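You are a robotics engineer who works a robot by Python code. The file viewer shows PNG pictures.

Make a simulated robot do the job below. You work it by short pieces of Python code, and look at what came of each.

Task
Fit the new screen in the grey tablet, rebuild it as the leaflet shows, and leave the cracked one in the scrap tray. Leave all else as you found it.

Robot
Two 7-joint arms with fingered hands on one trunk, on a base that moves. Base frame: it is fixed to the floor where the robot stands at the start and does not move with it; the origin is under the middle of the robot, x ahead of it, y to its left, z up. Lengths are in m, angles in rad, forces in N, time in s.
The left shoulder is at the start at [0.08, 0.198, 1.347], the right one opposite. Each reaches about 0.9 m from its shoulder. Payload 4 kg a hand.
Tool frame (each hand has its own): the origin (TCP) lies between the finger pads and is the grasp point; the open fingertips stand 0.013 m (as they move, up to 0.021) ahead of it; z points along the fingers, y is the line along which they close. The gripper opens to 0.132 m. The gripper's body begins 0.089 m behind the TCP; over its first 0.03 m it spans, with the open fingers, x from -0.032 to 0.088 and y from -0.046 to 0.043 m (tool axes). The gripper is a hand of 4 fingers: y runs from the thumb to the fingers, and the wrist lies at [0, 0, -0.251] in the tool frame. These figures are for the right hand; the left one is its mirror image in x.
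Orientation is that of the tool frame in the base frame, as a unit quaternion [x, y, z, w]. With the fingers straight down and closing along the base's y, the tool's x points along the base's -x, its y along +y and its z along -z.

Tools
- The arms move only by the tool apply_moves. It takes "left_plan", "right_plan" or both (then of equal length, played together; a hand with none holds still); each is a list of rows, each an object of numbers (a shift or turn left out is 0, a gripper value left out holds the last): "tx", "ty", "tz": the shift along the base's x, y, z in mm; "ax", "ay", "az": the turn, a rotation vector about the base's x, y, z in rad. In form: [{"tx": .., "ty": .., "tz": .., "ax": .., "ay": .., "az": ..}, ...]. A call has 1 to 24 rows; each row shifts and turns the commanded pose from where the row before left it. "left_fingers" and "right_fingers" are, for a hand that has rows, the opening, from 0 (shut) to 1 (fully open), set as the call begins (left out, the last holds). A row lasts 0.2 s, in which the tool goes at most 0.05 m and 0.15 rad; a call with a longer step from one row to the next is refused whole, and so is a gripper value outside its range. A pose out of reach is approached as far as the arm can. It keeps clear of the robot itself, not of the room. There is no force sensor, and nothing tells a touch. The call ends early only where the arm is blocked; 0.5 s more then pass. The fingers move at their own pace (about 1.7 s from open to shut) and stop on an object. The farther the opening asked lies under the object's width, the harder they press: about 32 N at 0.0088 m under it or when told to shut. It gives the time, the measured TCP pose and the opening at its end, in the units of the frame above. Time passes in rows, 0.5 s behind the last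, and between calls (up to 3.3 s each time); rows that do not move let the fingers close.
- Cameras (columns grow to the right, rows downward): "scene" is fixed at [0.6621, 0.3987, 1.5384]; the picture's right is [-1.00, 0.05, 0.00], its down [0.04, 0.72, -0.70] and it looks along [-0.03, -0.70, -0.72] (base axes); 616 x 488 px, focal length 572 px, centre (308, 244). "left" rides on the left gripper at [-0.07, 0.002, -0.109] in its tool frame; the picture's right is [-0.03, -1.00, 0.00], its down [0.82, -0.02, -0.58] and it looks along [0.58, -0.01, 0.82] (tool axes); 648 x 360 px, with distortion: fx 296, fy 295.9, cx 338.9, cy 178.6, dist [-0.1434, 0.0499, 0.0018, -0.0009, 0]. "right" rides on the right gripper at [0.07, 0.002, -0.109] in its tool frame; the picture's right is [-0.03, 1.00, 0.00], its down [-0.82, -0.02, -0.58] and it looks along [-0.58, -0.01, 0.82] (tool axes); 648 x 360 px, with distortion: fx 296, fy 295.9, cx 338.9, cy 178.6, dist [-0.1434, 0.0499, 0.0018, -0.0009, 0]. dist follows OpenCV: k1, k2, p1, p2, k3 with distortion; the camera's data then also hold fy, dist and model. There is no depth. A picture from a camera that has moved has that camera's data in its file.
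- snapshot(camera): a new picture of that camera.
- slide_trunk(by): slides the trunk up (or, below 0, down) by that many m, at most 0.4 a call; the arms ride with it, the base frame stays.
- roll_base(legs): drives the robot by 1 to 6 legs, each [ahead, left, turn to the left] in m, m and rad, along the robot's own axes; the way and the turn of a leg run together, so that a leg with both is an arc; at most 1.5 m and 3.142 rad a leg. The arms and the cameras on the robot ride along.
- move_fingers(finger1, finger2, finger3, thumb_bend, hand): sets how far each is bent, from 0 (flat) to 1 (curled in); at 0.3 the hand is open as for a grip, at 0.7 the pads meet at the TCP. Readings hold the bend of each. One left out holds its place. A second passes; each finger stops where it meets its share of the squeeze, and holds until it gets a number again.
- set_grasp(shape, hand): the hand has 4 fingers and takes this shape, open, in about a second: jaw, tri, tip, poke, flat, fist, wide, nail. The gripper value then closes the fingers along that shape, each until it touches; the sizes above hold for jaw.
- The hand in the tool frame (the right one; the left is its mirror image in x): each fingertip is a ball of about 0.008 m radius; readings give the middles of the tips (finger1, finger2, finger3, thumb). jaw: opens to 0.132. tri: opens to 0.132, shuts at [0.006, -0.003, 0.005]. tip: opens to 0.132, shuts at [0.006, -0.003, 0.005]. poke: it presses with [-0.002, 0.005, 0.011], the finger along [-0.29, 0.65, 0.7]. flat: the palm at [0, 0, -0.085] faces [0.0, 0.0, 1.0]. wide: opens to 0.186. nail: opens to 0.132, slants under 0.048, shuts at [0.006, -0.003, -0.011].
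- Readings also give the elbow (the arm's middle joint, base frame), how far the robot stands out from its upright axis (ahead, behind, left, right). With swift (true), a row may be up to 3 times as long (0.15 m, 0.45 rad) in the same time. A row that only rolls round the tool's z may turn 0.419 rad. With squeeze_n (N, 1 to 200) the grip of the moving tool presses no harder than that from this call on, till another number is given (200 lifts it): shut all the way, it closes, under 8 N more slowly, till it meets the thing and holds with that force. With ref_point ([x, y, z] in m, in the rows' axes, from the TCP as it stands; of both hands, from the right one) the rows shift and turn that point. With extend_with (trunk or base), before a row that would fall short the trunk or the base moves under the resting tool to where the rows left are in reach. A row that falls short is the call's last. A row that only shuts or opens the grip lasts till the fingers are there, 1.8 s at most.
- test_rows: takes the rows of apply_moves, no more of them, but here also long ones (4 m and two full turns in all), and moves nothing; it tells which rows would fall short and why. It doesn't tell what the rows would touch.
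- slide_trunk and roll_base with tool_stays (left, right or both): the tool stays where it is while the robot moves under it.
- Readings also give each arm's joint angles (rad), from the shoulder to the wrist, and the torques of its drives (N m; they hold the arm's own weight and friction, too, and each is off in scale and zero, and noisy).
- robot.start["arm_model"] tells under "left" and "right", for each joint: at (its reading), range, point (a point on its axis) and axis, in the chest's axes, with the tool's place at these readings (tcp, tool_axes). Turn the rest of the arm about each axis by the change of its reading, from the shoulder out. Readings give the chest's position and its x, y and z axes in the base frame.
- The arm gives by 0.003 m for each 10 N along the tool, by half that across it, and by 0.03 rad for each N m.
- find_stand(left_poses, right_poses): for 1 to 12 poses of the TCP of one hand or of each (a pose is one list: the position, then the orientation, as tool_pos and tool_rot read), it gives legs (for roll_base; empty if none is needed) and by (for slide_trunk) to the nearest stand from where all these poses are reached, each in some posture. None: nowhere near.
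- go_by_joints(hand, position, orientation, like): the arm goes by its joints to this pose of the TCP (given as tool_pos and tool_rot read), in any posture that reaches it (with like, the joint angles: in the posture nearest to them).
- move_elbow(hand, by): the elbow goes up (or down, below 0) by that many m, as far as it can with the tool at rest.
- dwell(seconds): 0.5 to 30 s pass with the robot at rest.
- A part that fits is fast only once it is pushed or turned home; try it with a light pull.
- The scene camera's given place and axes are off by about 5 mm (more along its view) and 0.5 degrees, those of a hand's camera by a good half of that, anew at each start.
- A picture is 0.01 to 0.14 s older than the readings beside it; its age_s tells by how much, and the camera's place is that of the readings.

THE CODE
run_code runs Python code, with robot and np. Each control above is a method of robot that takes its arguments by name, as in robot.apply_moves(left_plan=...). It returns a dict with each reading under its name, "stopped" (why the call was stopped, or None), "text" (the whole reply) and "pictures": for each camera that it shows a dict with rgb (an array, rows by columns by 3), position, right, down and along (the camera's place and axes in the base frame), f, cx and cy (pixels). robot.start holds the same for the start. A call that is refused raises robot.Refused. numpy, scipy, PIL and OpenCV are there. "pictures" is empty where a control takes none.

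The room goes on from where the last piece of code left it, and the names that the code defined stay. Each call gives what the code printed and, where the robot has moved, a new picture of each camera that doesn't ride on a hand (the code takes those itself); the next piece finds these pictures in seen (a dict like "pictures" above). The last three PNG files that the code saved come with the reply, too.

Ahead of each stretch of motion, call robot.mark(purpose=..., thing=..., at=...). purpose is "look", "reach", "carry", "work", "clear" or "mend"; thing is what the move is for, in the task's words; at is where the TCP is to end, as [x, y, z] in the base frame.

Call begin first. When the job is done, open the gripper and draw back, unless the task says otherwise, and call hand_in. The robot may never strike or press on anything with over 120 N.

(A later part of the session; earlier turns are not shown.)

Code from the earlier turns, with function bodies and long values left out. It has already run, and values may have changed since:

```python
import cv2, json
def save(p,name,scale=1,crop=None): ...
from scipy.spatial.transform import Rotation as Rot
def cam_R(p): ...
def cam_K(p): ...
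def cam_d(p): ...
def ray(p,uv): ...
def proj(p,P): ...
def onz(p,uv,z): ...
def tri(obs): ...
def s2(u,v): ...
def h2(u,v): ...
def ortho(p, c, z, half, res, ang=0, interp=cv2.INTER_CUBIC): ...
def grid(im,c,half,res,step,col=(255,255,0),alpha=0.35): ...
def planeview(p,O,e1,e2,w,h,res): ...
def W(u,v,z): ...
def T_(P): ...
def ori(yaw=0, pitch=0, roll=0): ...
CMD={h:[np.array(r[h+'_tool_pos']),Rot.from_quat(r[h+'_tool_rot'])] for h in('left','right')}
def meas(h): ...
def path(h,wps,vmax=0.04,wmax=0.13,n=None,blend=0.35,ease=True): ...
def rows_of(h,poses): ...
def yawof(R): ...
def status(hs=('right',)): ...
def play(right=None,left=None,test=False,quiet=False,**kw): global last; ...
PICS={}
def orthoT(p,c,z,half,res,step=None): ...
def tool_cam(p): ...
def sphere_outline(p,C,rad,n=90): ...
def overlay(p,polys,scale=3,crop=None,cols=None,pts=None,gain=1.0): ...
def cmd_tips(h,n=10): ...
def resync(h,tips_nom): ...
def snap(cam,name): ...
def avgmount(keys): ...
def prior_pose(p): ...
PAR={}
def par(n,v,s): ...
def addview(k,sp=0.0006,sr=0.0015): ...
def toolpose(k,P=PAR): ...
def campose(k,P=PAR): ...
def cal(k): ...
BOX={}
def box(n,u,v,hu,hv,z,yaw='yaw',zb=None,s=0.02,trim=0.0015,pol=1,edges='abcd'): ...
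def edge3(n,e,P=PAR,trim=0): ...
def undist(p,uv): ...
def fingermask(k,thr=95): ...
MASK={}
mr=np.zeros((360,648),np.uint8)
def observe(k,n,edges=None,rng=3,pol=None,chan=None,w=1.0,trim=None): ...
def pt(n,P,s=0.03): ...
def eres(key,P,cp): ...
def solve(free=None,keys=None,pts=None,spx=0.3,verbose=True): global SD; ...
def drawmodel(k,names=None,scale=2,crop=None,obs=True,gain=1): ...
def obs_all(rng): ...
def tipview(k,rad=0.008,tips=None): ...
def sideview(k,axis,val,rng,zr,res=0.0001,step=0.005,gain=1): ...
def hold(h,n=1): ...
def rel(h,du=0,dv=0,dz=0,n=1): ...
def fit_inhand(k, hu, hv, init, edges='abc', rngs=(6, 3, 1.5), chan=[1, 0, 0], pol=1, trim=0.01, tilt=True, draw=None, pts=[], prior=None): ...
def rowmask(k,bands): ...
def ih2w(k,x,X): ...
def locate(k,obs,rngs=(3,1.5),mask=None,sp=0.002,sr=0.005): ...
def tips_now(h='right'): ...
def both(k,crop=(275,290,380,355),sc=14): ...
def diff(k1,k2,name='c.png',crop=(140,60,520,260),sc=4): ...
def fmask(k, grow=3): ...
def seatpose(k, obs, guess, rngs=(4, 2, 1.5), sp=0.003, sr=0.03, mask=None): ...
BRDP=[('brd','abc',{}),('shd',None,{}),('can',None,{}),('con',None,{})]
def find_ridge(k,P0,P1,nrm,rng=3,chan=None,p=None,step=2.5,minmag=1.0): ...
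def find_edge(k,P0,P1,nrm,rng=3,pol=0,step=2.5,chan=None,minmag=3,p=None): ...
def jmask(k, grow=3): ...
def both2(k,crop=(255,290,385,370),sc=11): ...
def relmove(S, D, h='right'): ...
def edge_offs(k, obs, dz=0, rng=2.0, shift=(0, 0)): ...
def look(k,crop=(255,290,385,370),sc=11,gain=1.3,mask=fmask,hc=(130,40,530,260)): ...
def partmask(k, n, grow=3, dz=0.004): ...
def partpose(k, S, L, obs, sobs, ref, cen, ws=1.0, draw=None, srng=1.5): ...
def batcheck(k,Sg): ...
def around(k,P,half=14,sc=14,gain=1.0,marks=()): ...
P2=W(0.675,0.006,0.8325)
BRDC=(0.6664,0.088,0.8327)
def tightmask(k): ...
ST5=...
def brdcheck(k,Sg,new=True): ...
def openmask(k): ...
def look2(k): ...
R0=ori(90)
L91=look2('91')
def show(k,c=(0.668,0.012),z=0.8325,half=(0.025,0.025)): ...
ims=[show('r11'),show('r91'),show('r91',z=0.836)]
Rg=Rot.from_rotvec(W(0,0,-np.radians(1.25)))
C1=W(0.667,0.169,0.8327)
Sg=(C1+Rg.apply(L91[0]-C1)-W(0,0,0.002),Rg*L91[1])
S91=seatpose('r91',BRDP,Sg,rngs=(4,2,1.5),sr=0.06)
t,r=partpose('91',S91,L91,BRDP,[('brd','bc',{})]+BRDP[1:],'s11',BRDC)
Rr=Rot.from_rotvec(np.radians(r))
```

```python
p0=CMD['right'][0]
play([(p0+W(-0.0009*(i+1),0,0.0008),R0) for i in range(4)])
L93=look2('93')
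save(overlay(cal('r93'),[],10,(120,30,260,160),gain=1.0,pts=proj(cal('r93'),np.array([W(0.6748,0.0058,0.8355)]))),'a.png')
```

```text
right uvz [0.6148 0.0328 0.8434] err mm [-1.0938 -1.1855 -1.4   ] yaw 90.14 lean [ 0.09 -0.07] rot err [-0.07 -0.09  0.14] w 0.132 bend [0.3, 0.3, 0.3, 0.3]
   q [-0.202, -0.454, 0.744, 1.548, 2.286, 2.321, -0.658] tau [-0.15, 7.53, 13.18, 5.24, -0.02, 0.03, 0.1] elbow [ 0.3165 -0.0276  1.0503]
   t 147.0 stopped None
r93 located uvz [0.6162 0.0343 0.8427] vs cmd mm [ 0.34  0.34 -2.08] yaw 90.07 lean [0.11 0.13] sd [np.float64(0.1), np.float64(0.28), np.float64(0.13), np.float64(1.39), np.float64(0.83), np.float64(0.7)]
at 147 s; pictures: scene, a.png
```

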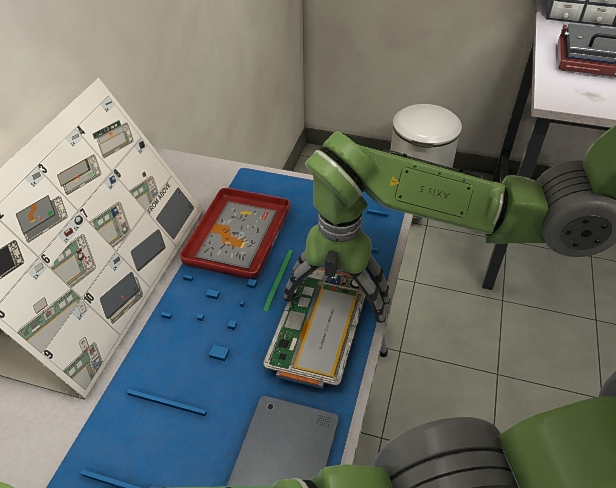

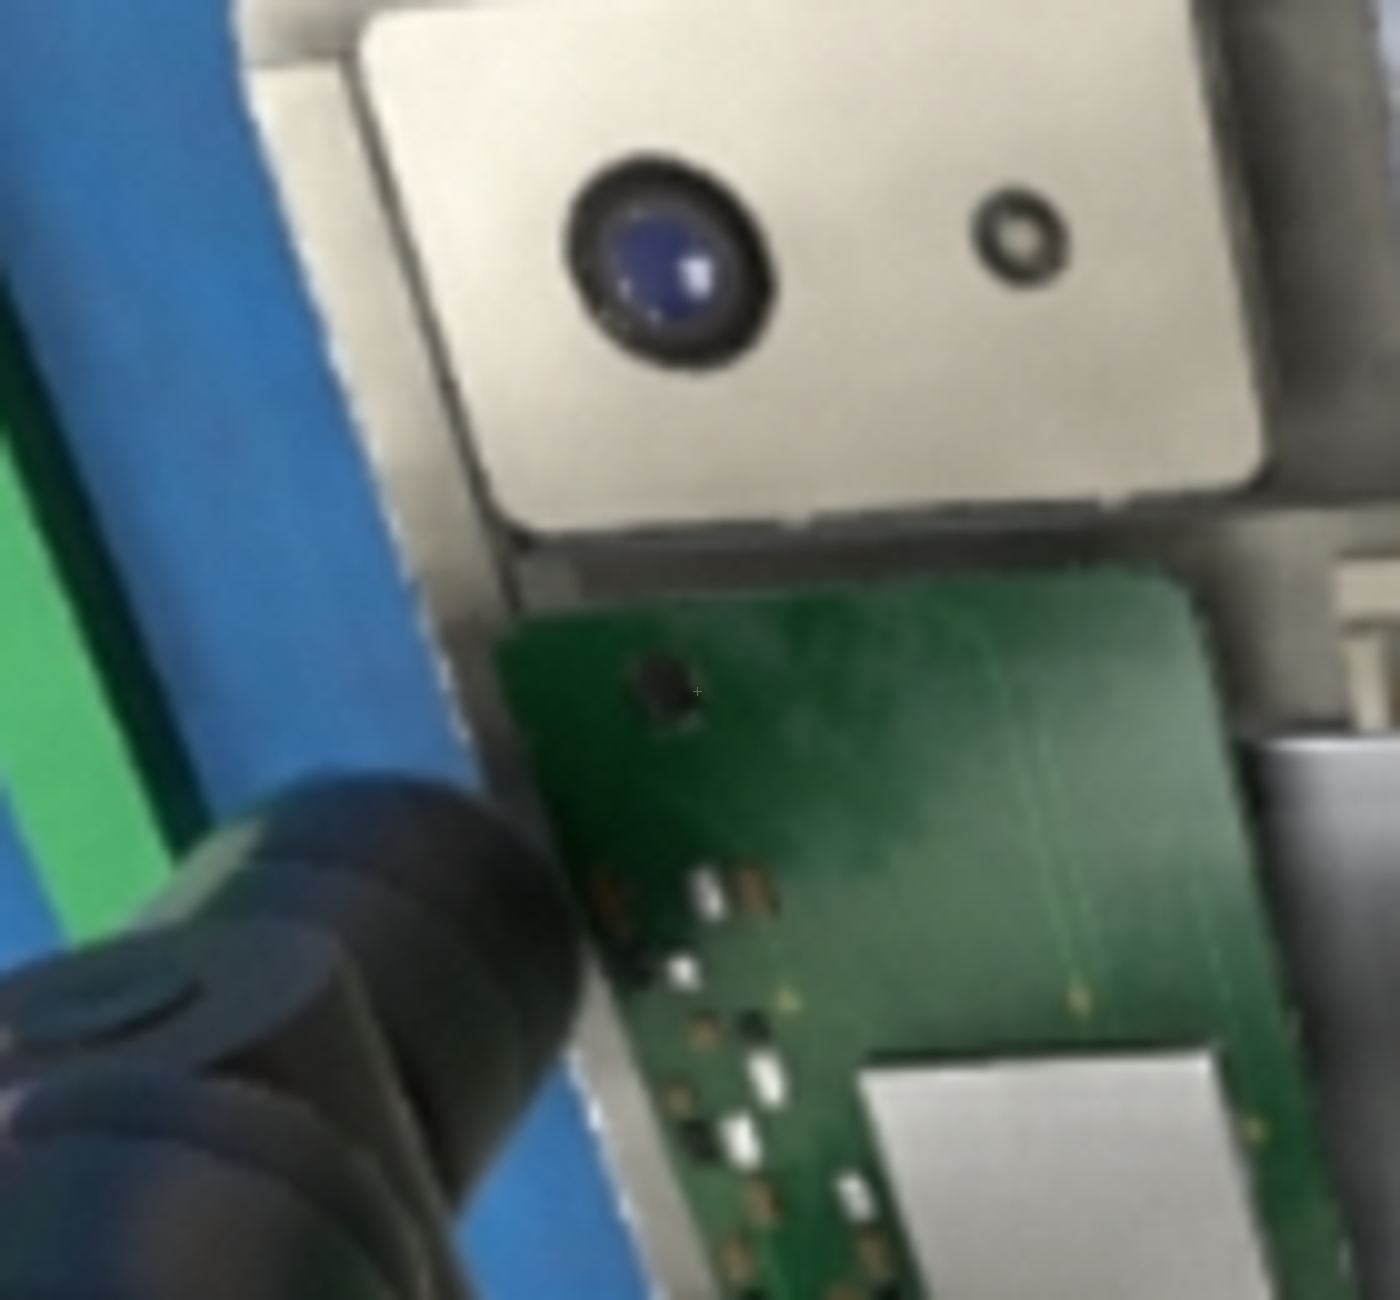

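```python
play(rel('right',du=-0.0013,dv=0.0001,n=2))
L94=look2('94')
save(overlay(cal('r94'),[],10,(120,30,260,160),gain=1.0,pts=proj(cal('r94'),np.array([W(0.6748,0.0058,0.8355)]))),'a.png')
```

```text
right uvz [0.6143 0.0327 0.8446] err mm [-0.266  -1.4499 -0.2   ] yaw 90.14 lean [ 0.09 -0.07] rot err [-0.07 -0.09  0.14] w 0.132 bend [0.3, 0.3, 0.3, 0.3]
   q [-0.202, -0.457, 0.742, 1.552, 2.288, 2.32, -0.656] tau [0.02, 7.02, 12.57, 5.29, 0.1, 0.04, 0.0] elbow [ 0.3138 -0.0269  1.0524]
   t 147.4 stopped None
r94 located uvz [0.6153 0.0343 0.8426] vs cmd mm [ 0.68  0.15 -2.23] yaw 90.07 lean [0.16 0.12] sd [np.float64(0.1), np.float64(0.28), np.float64(0.13), np.float64(1.4), np.float64(0.79), np.float64(0.72)]
at 147 s; pictures: scene, a.png
```

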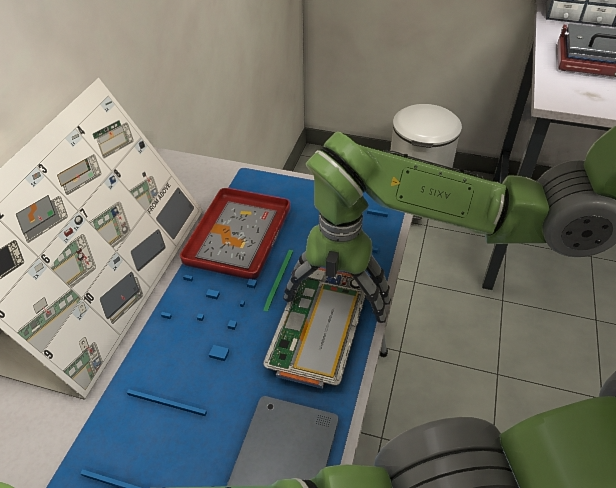

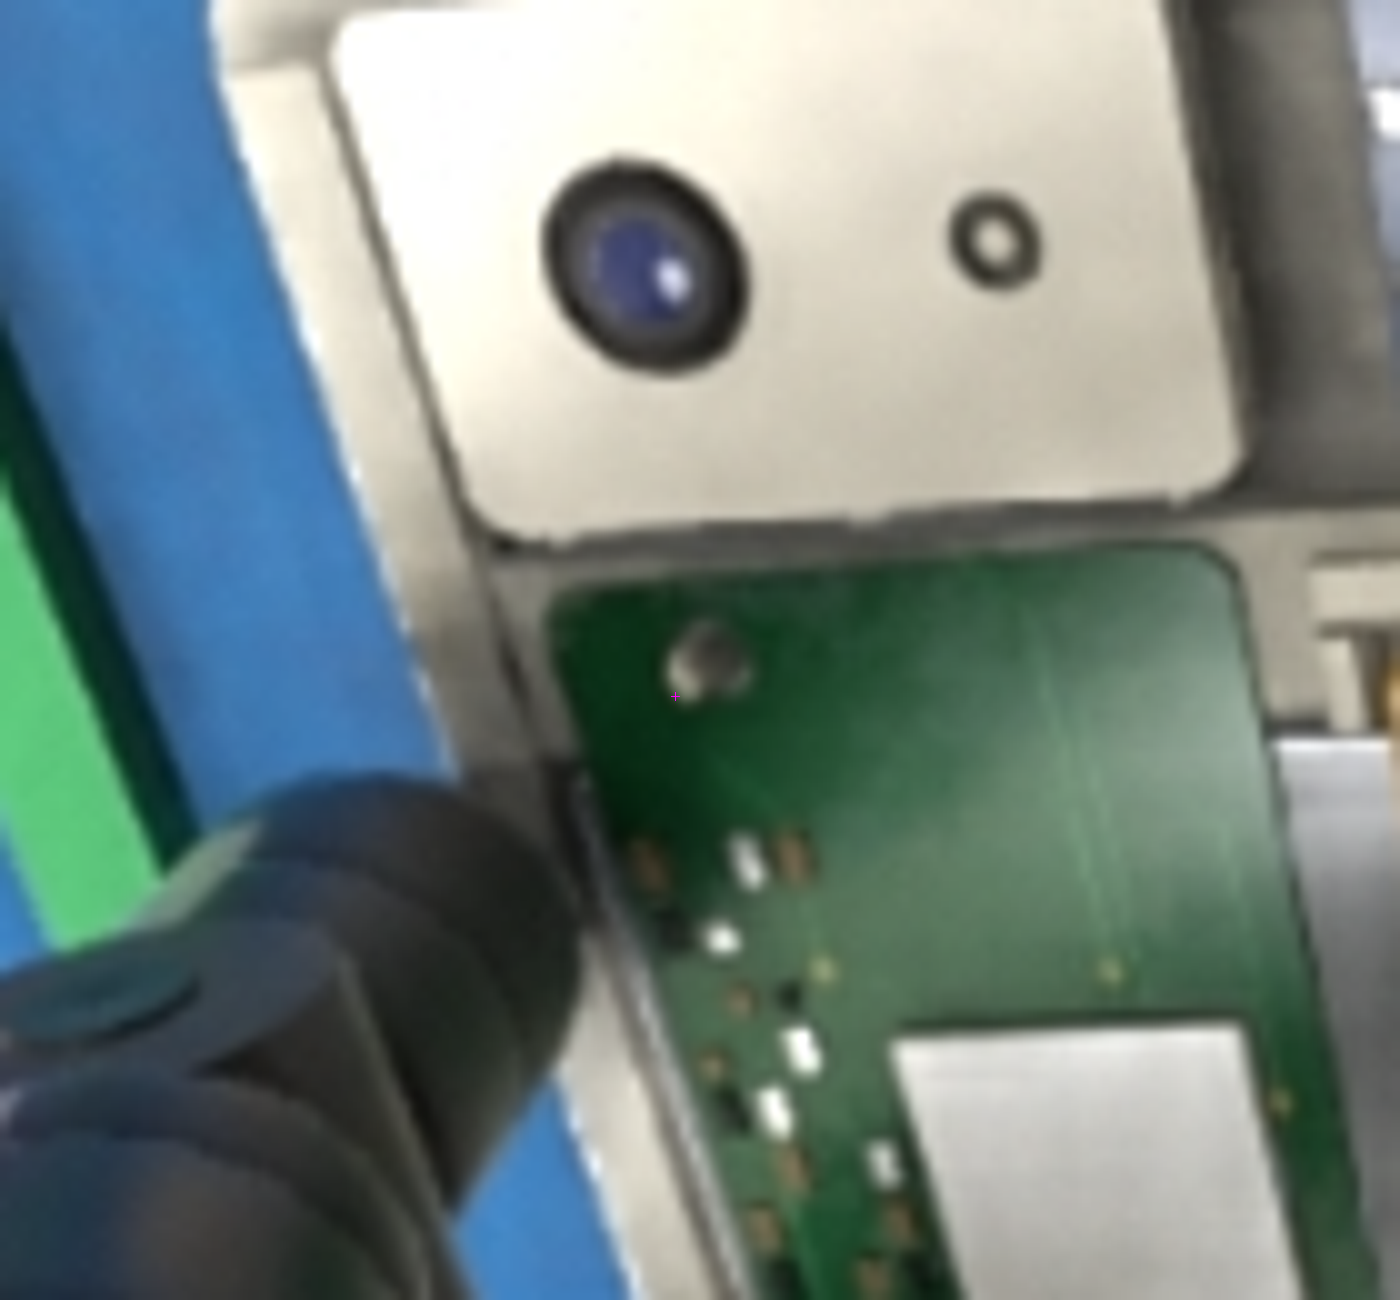

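```python
snap('scene','s94')
def brd_rest(k,L):
    S=seatpose('r'+k,BRDP,L,rngs=(3,2,1.5),sr=0.06)
    t,r=partpose(k,S,L,BRDP,[('brd','bc',{})]+BRDP[1:],'s11',BRDC)
    Rr=Rot.from_rotvec(np.radians(r))
    for nm,P in (('+v hole',(0.667,0.169)),('-v hole',(0.675,0.006)),('-u edge',(0.6514,0.088)),('+u edge',(0.6814,0.088))):
        d=np.array([P[0]-BRDC[0],P[1]-BRDC[1],-0.0004])*1e3;print('   ',nm,(t+Rr.apply(d)-d).round(2),end='')
    print()
brd_rest('94',L94)
save(np.hstack([overlay(PICS[k],[],7,(258,262,372,392),gain=1.4) for k in ('s11','s94')]),'a.png')
def showT(k,z=0.8327):
    im=np.array(orthoT(cal(k),(0.6324,0.0761),z,(0.065,0.11),0.0002));return im
save(np.vstack([showT('r11'),showT('r94')]),'b.png')
```

```text
r94p located uvz [0.6156 0.0351 0.8426] vs cmd mm [0.33 0.84 0.01] yaw 90.03 lean [0.2  0.14] sd [np.float64(0.28), np.float64(0.25), np.float64(0.82), np.float64(2.28), np.float64(7.63), np.float64(1.52)]
94 part off seat: uvz mm [-0.2  -0.43 -0.4 ] rot about u,v,z deg [ 0.19 -0.21  0.1 ] sd [0.09 0.09 0.11] [0.1  0.26 0.05] n scene 70
    +v hole [-0.35 -0.43 -0.13]    -v hole [-0.05 -0.42 -0.64]    -u edge [-0.2  -0.46 -0.45]    +u edge [-0.2  -0.4  -0.34]
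at 147 s; pictures: a.png, b.png
```

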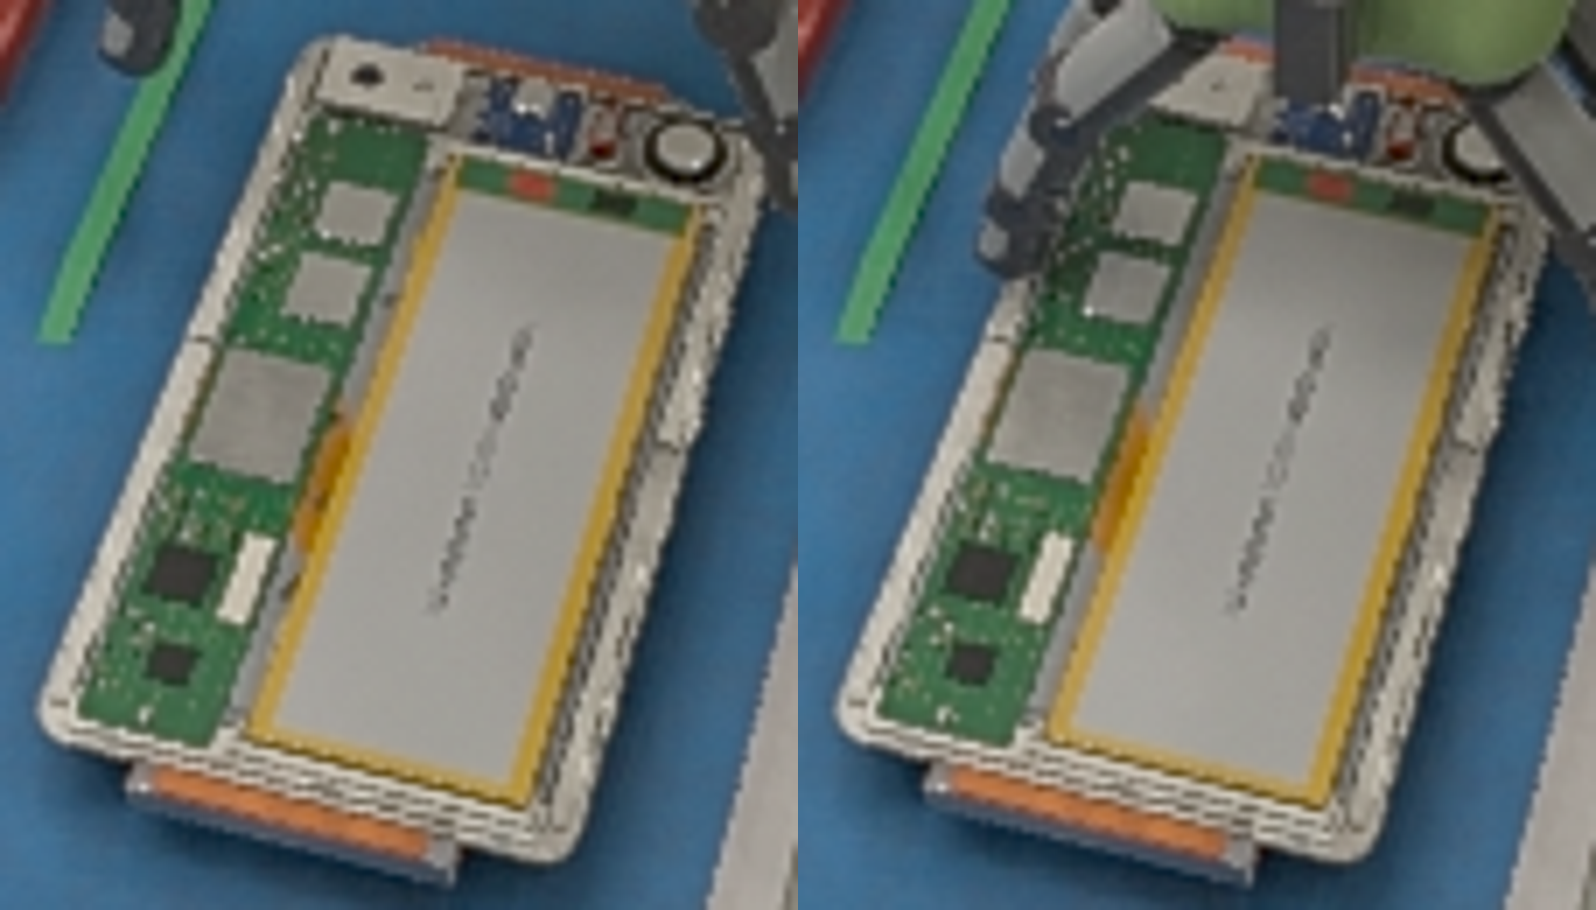

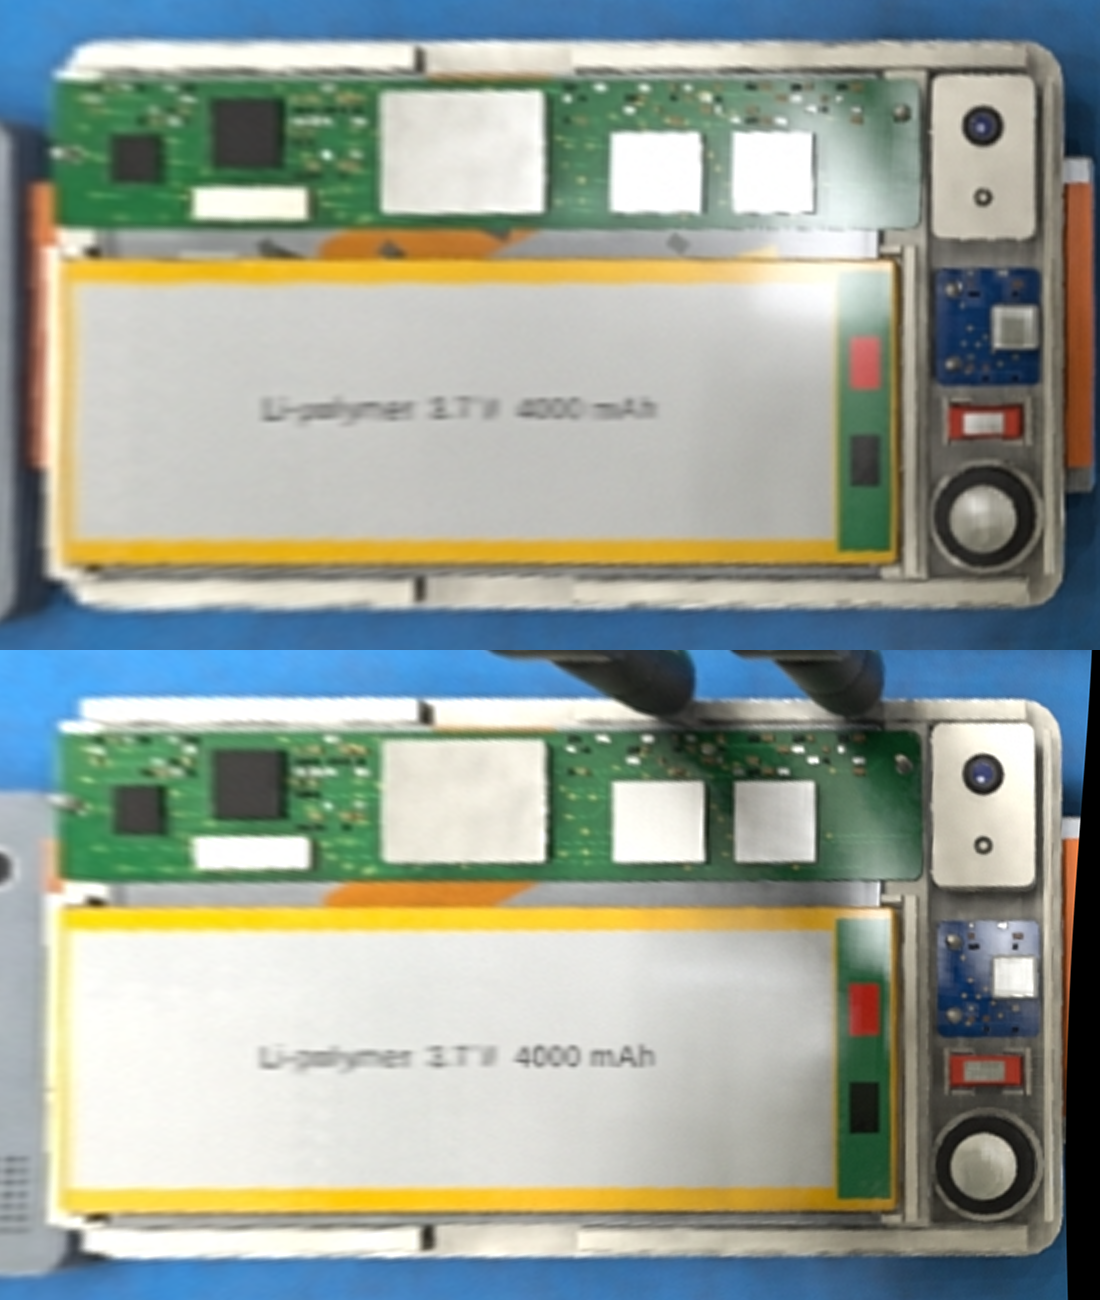

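```python
robot.mark(purpose='reach',thing='main board',at=[float(x) for x in W(0.6664,0.0916,0.853)])
play(path('right',[(W(0.616,0.036,0.860),R0)],n=2,ease=False),quiet=True)
last=robot.set_grasp(shape='jaw',hand='right')
play(path('right',[(W(0.640,0.062,0.864),R0),(W(0.6664,0.0912,0.860),R0),(W(0.6664,0.0912,0.853),R0)],n=8,blend=0.2),right_fingers=0.04,squeeze_n=30)
print(tips_now()*1e3)
p=snap('right','r95');addview('r95');snap('scene','s95')
save(overlay(p,[],3,(100,0,560,360),gain=1.2),'a.png')
```

```text
right uvz [0.6657 0.0922 0.8531] err mm [-0.6785  0.9599  0.1   ] yaw 90.14 lean [-0.07 -0.09] rot err [-0.09  0.07  0.14] w 0.0193 bend [0.67, 0.66, 0.67, 0.61]
   q [-0.328, -0.216, 0.7, 1.363, 2.274, 2.34, -0.545] tau [0.17, 12.05, 14.7, 5.51, 0.05, -0.15, 0.03] elbow [ 0.3773 -0.0073  1.0568]
   t 151.2 stopped None
[[ 17.9095  11.6852   6.8   ]
 [-18.0673  12.6716   6.8   ]
 [-18.0922 -10.5096   5.8   ]
 [ 18.0025 -14.502    5.8   ]]
at 151 s; pictures: scene, a.png
```

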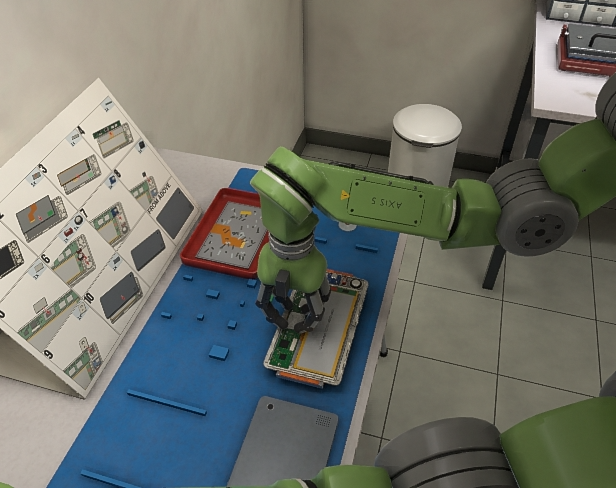

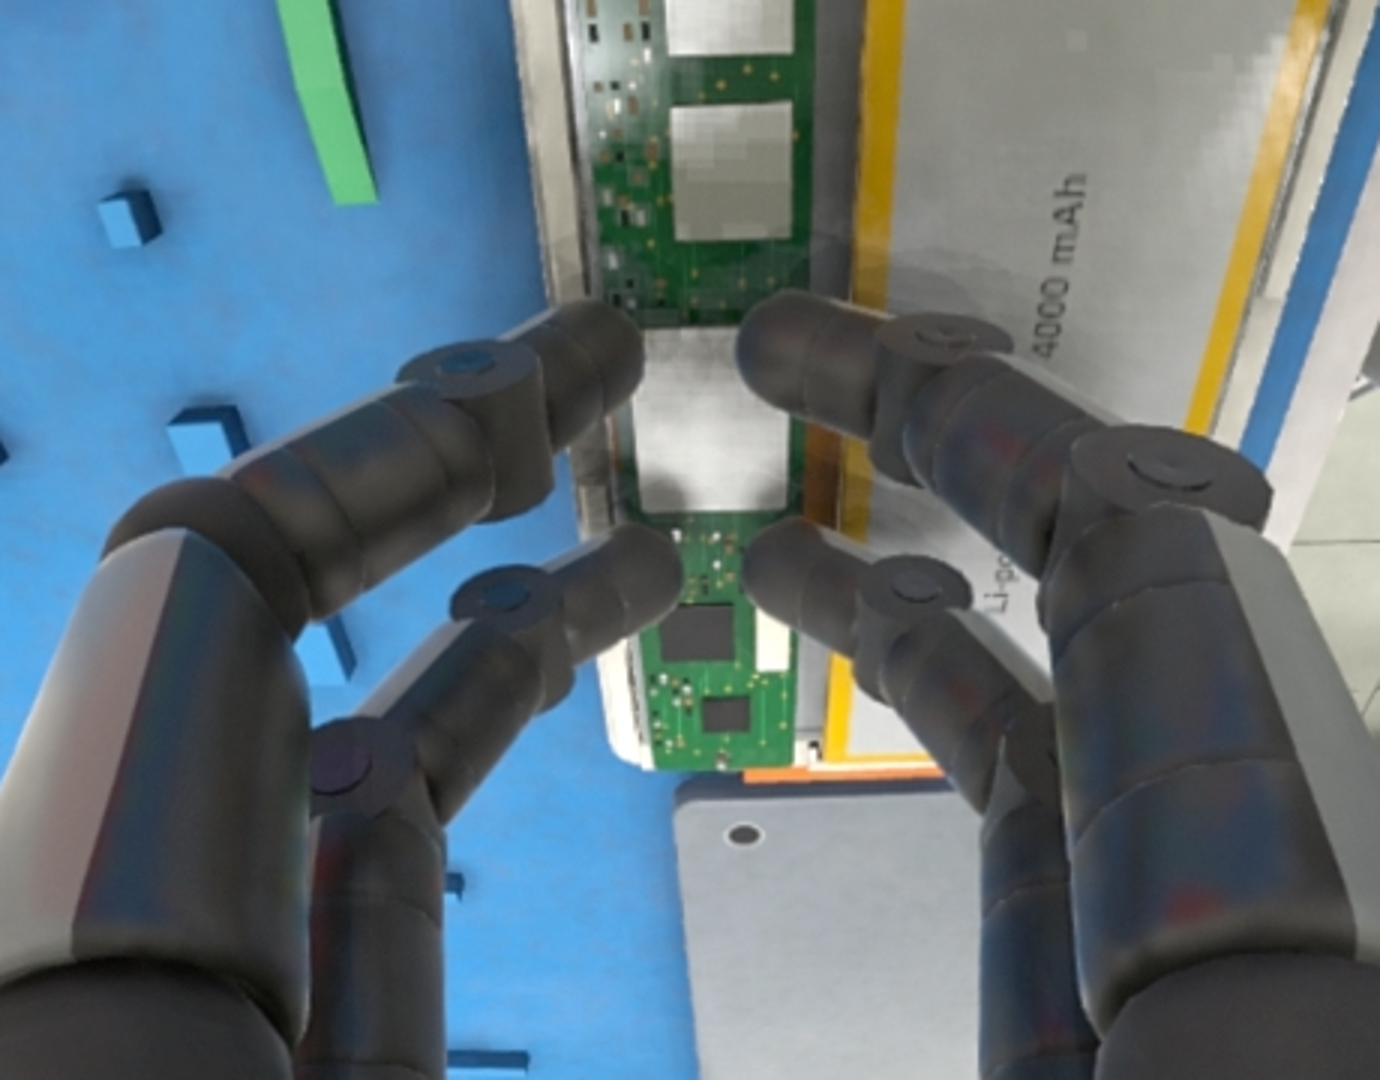

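```python
print(tips_now()*1e3)
tau0=np.array(last['right_joint torques'])
robot.mark(purpose='work',thing='main board',at=[float(x) for x in W(0.6664,0.0912,0.8435)])
play([(W(0.6664,0.0912,z),R0) for z in (0.8495,0.847,0.845,0.8435)])
print(np.array(last['right_joint torques'])-tau0)
p=snap('right','r96');addview('r96');snap('scene','s96')
print(tips_now()*1e3)
save(overlay(p,[],3,(100,0,560,360),gain=1.2),'a.png')
```

```text
[[ 17.9095  11.6852   6.8   ]
 [-18.0673  12.6716   6.8   ]
 [-18.0922 -10.5096   5.8   ]
 [ 18.0025 -14.502    5.8   ]]
right uvz [0.668  0.0916 0.8474] err mm [1.6378 0.3899 3.9   ] yaw 89.98 lean [0.32 0.05] rot err [ 0.05 -0.32 -0.02] w 0.0044 bend [0.7, 0.7, 0.7, 0.69]
   q [-0.328, -0.208, 0.679, 1.363, 2.292, 2.309, -0.524] tau [-0.49, 6.98, 9.43, 2.34, 0.39, 0.23, 0.01] elbow [ 0.3772 -0.0056  1.054 ]
   t 152.7 stopped None
[-0.66 -5.07 -5.27 -3.17  0.34  0.38 -0.02]
[[ 17.9001   8.6176   4.9   ]
 [-18.1222   8.561    4.9   ]
 [-18.05    -7.3476   4.9   ]
 [ 19.0313  -8.5069   4.9   ]]
at 153 s; pictures: scene, a.png
```

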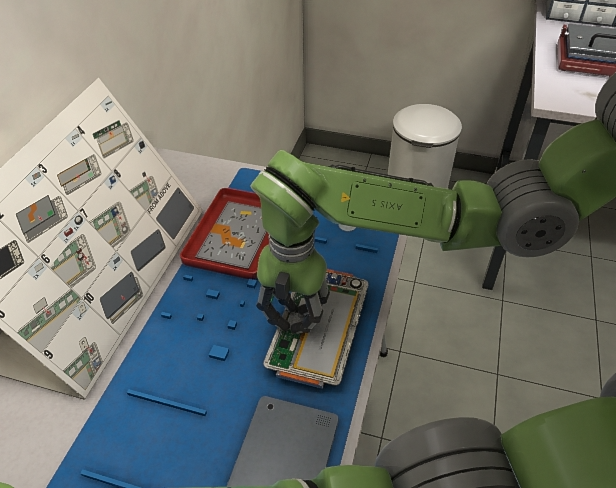

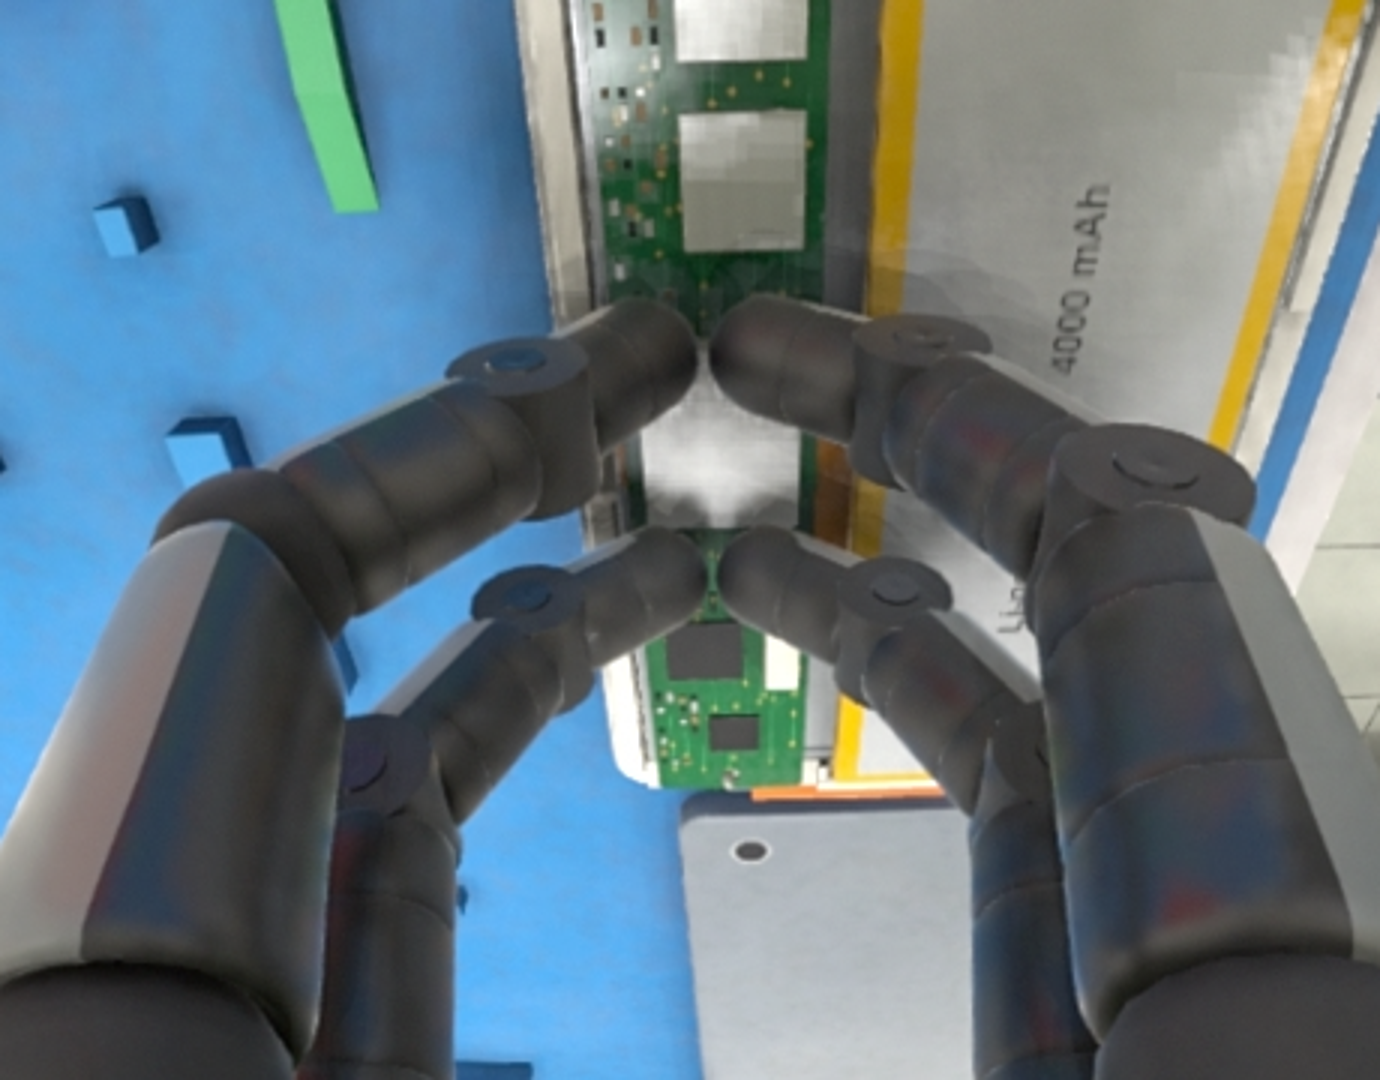

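```python
robot.mark(purpose='reach',thing='back cover',at=[float(x) for x in W(0.6212,0.3144,0.817)])
play([(W(0.6664,0.0914,0.851),R0),(W(0.6655,0.095,0.862),R0)],quiet=True)
Rc=ori(90.4)
play(path('right',[(W(0.65,0.16,0.868),R0),(W(0.626,0.275,0.862),Rc),(W(0.6212,0.3140,0.842),Rc),(W(0.6212,0.3140,0.828),Rc)],vmax=0.035),right_fingers=0.96)
p=snap('right','r97');addview('r97');MASK['r97']=mr;snap('scene','s97')
print(ST5); print(BOX['cov'],BOX['cvp'])
save(drawmodel('r97',None,2,None,gain=1.2,obs=False),'a.png')
```

```text
right uvz [0.6196 0.3149 0.8272] err mm [-1.5899  0.8841 -0.8   ] yaw 90.08 lean [-0.23 -0.12] rot err [-0.12  0.23 -0.32] w 0.1255 bend [0.32, 0.31, 0.32, 0.32]
   q [-0.834, 0.19, 0.408, 1.122, 2.407, 2.129, 0.096] tau [0.42, 18.36, 16.26, 5.35, 0.03, 0.04, -0.02] elbow [0.4155 0.0867 1.0688]
   t 156.3 stopped None
[('k4', None, {'w': 0.6}), ('k8', None, {'w': 0.6}), ('k5', None, {'w': 0.6}), ('mat', 'c', {}), ('frm', 'ac', {}), ('cvp', 'a', {}), ('bi2', 'abc', {}), ('bt2', 'c', {})]
{'z': 'cov_z', 'yaw': 'yaw', 'zb': None, 'trim': 0.01, 'pol': 1, 'edges': 'abcd', 'chan': [1, 0, 0]} {'z': 'cvp_z', 'yaw': 'cvp_yaw', 'zb': None, 'trim': 0.01, 'pol': 1, 'edges': 'abcd', 'chan': [1, 0, 0]}
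at 156 s; pictures: scene, a.png
```

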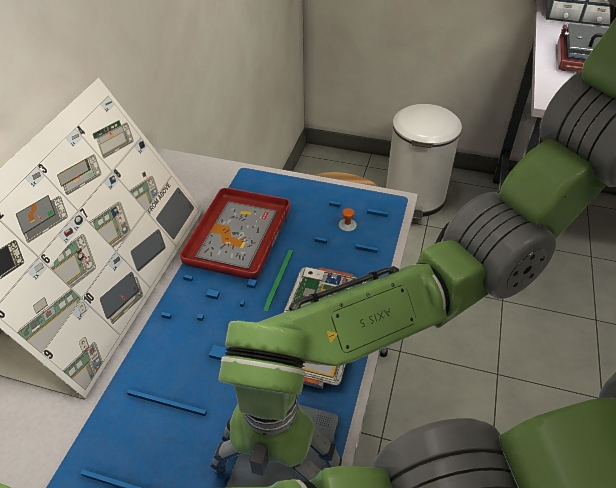

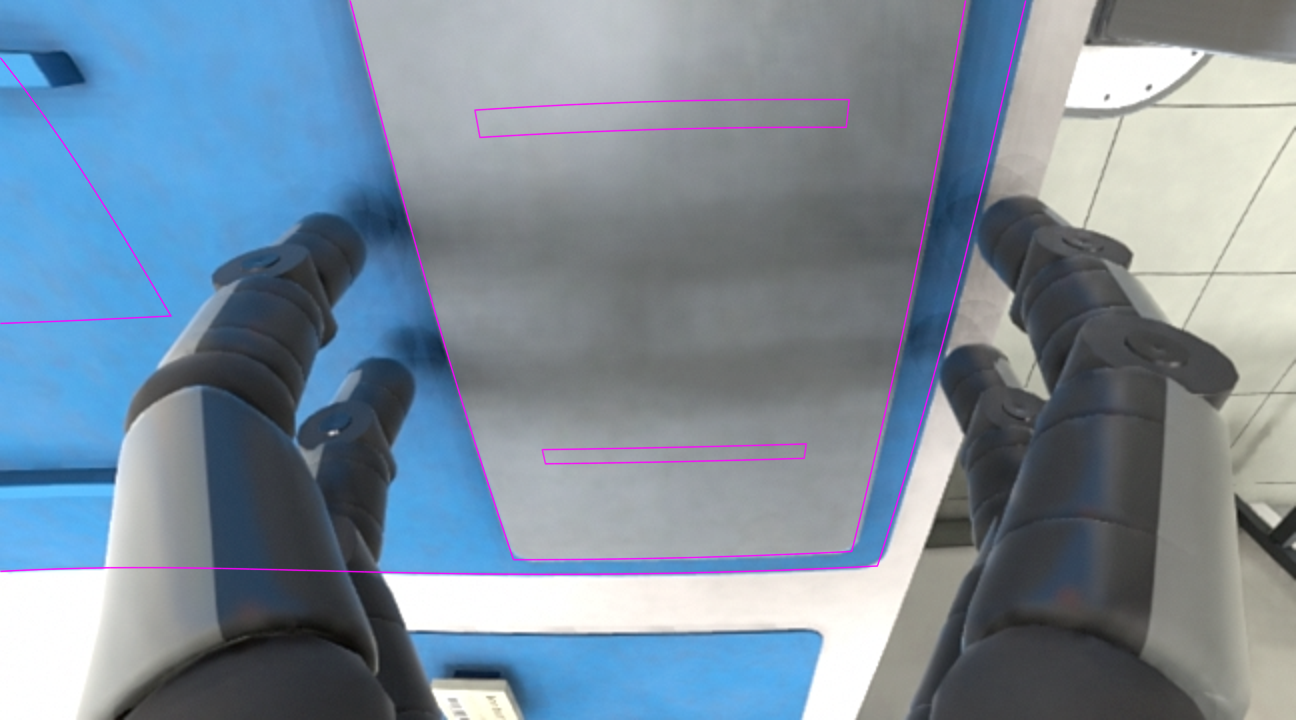

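```python
jmask('r97')
L97=locate('r97',[('cvp','abc',{}),('mat','bc',{})],rngs=(5,3,1.5))
save(drawmodel('r97',['cvp','mat'],2,None,gain=1.2,obs=True),'a.png')
print({k:round(v,4) for k,v in PAR.items() if k.startswith(('cvp','cov','frm'))})
print(tips_now()*1e3)
for k in ['r%d'%i for i in range(1,12)]:
    if k in PICS: print(k,'cmd',T_(PICS[k]['cp']),'loc',T_(toolpose(k)[0]),PICS[k]['w'])
```

```text
r97 located uvz [0.6215 0.3153 0.8259] vs cmd mm [ 0.33  1.35 -2.06] yaw 90.00 lean [ 0.14 -0.06] sd [np.float64(0.17), np.float64(0.39), np.float64(0.11), np.float64(2.02), np.float64(2.14), np.float64(1.14)]
{'cov_u': np.float64(0.6324), 'cov_v': np.float64(0.0761), 'cov_hu': np.float64(0.0577), 'cov_hv': np.float64(0.1015), 'cov_z': np.float64(0.8372), 'cvp_u': np.float64(0.6212), 'cvp_v': np.float64(0.3144), 'cvp_hu': np.float64(0.0577), 'cvp_hv': np.float64(0.1015), 'cvp_z': np.float64(0.8113), 'cvp_yaw': np.float64(0.0068), 'frm_u': np.float64(0.6324), 'frm_v': np.float64(0.076), 'frm_hu': np.float64(0.0575), 'frm_hv': np.float64(0.1014), 'frm_z': np.float64(0.8288)}
[[ 18.1145  71.6982   5.8   ]
 [-17.8985  72.655    5.8   ]
 [-17.9551 -70.2509   5.7   ]
 [ 19.1012 -71.2459   5.7   ]]
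Traceback (most recent call last):
  File "code151", line 7, in <module>
    if k in PICS: print(k,'cmd',T_(PICS[k]['cp']),'loc',T_(toolpose(k)[0]),PICS[k]['w'])
                                   ~~~~~~~^^^^^^
KeyError: 'cp'
at 156 s; pictures: scene, a.png
```

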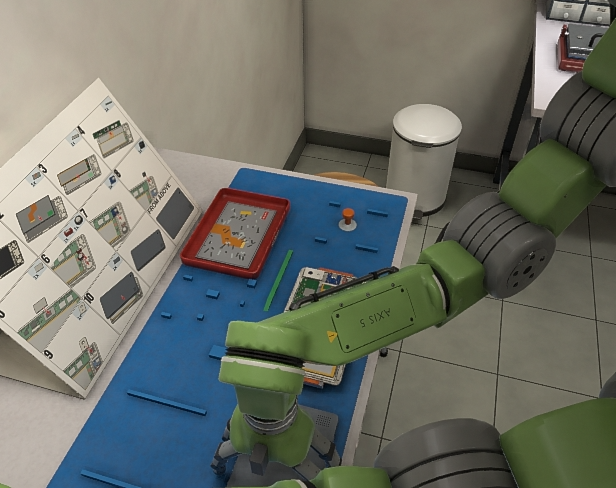

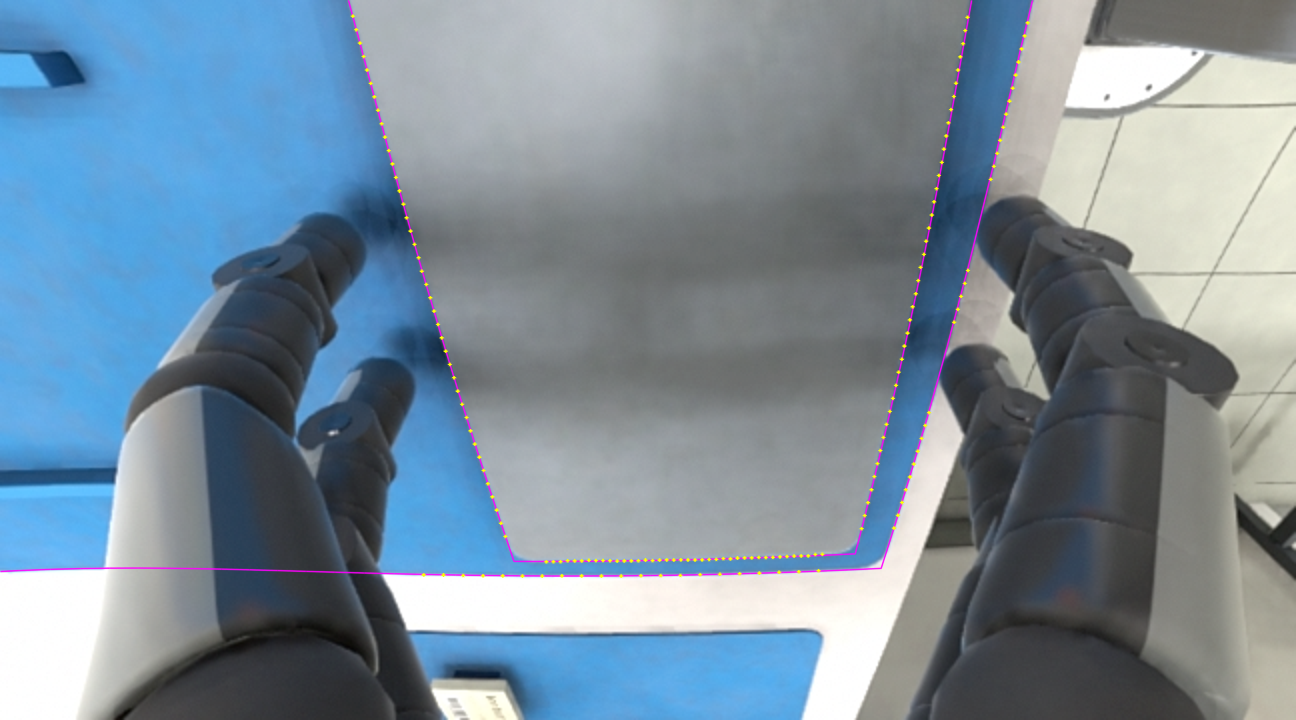

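```python
for k in ['r%d'%i for i in range(1,13)]:
    if k in PICS: print(k,'cmd',T_(PICS[k]['cp']) if 'cp' in PICS[k] else None,'loc',T_(toolpose(k)[0]),PICS[k].get('w'))
ks=[k for k in ['r%d'%i for i in range(3,11)] if k in PICS]
ims=[]
for k in ks:
    im=PICS[k]['rgb'].copy();cv2.putText(im,k,(5,25),0,0.9,(255,0,0),2);ims.append(im)
while len(ims)%2: ims.append(ims[0]*0)
save(np.vstack([np.hstack(ims[i:i+2]) for i in range(0,len(ims),2)]),'a.png')
```

```text
r1 cmd None loc [ 0.6279 -0.061   0.9253] None
r2 cmd [0.7982 0.1486 1.0307] loc [0.7984 0.1484 1.0308] None
r3 cmd [0.633 0.07  0.93 ] loc [0.6333 0.0705 0.9304] 0.1319
r4 cmd [0.6326 0.0757 0.844 ] loc [0.6335 0.0753 0.8431] 0.1224
r5 cmd [0.632  0.0762 0.841 ] loc [0.632  0.0757 0.8407] 0.1115
r6 cmd [0.632  0.0762 0.848 ] loc [0.6324 0.076  0.8479] 0.1089
r7 cmd [0.6208 0.321  0.8225] loc [0.6211 0.3206 0.8226] 0.1088
r8 cmd [0.6208 0.321  0.819 ] loc [0.621  0.3207 0.819 ] 0.1088
r9 cmd [0.6208 0.321  0.816 ] loc [0.621  0.3209 0.8159] 0.1088
r10 cmd [0.6208 0.321  0.816 ] loc [0.6207 0.3209 0.8157] 0.1266
r11 cmd [0.635 0.025 0.895] loc [0.6346 0.024  0.8959] 0.1318
r12 cmd [0.635 0.025 0.895] loc [0.6355 0.0244 0.8963] 0.1318
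at 156 s; pictures: a.png
```

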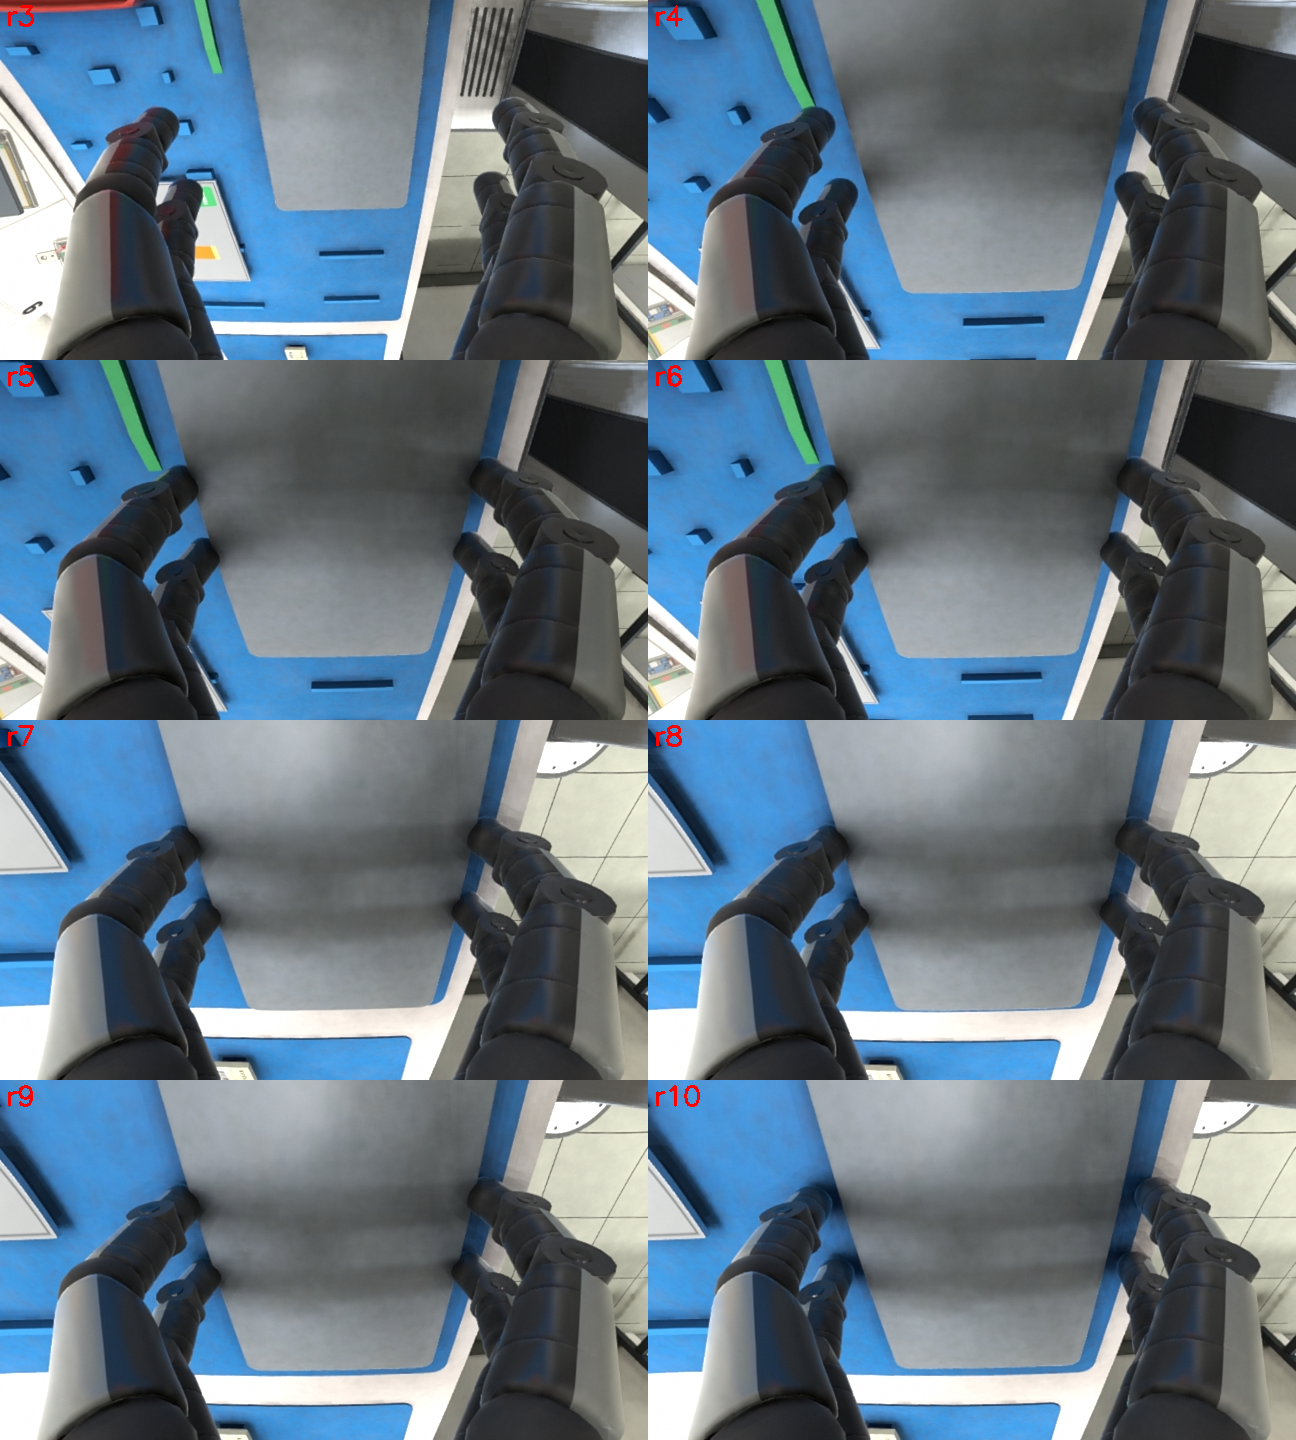

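```python
Rc2=ori(90.7)
play(path('right',[(W(0.6210,0.3135,0.8166),Rc2)],n=3,ease=False),quiet=True)
play(hold('right',2),right_fingers=0.0,squeeze_n=25)
p=snap('right','r98');addview('r98');jmask('r98');snap('scene','s98')
L98=locate('r98',[('cvp','abc',{}),('mat','bc',{})],rngs=(5,3,1.5))
save(drawmodel('r98',['cvp','mat'],2,None,gain=1.2,obs=True),'a.png')
print(tips_now()*1e3)
```

```text
right uvz [0.6197 0.3134 0.8148] err mm [-1.3072 -0.0696 -1.8   ] yaw 90.56 lean [-0.13 -0.19] rot err [-0.19  0.13 -0.14] w 0.1124 bend [0.37, 0.37, 0.35, 0.35]
   q [-0.836, 0.197, 0.382, 1.108, 2.433, 2.084, 0.113] tau [-0.22, 19.28, 16.14, 5.36, -0.06, 0.06, 0.01] elbow [0.4101 0.0857 1.0686]
   t 158.1 stopped None
r98 located uvz [0.6202 0.3146 0.8138] vs cmd mm [-0.77  1.08 -2.81] yaw 90.60 lean [ 0.22 -0.06] sd [np.float64(0.16), np.float64(0.37), np.float64(0.09), np.float64(1.9), np.float64(2.17), np.float64(1.01)]
[[ 17.8965  63.7744   5.7   ]
 [-18.0903  63.6888   5.7   ]
 [-18.0154 -65.3007   5.7   ]
 [ 18.9201 -65.2162   5.7   ]]
at 158 s; pictures: scene, a.png
```

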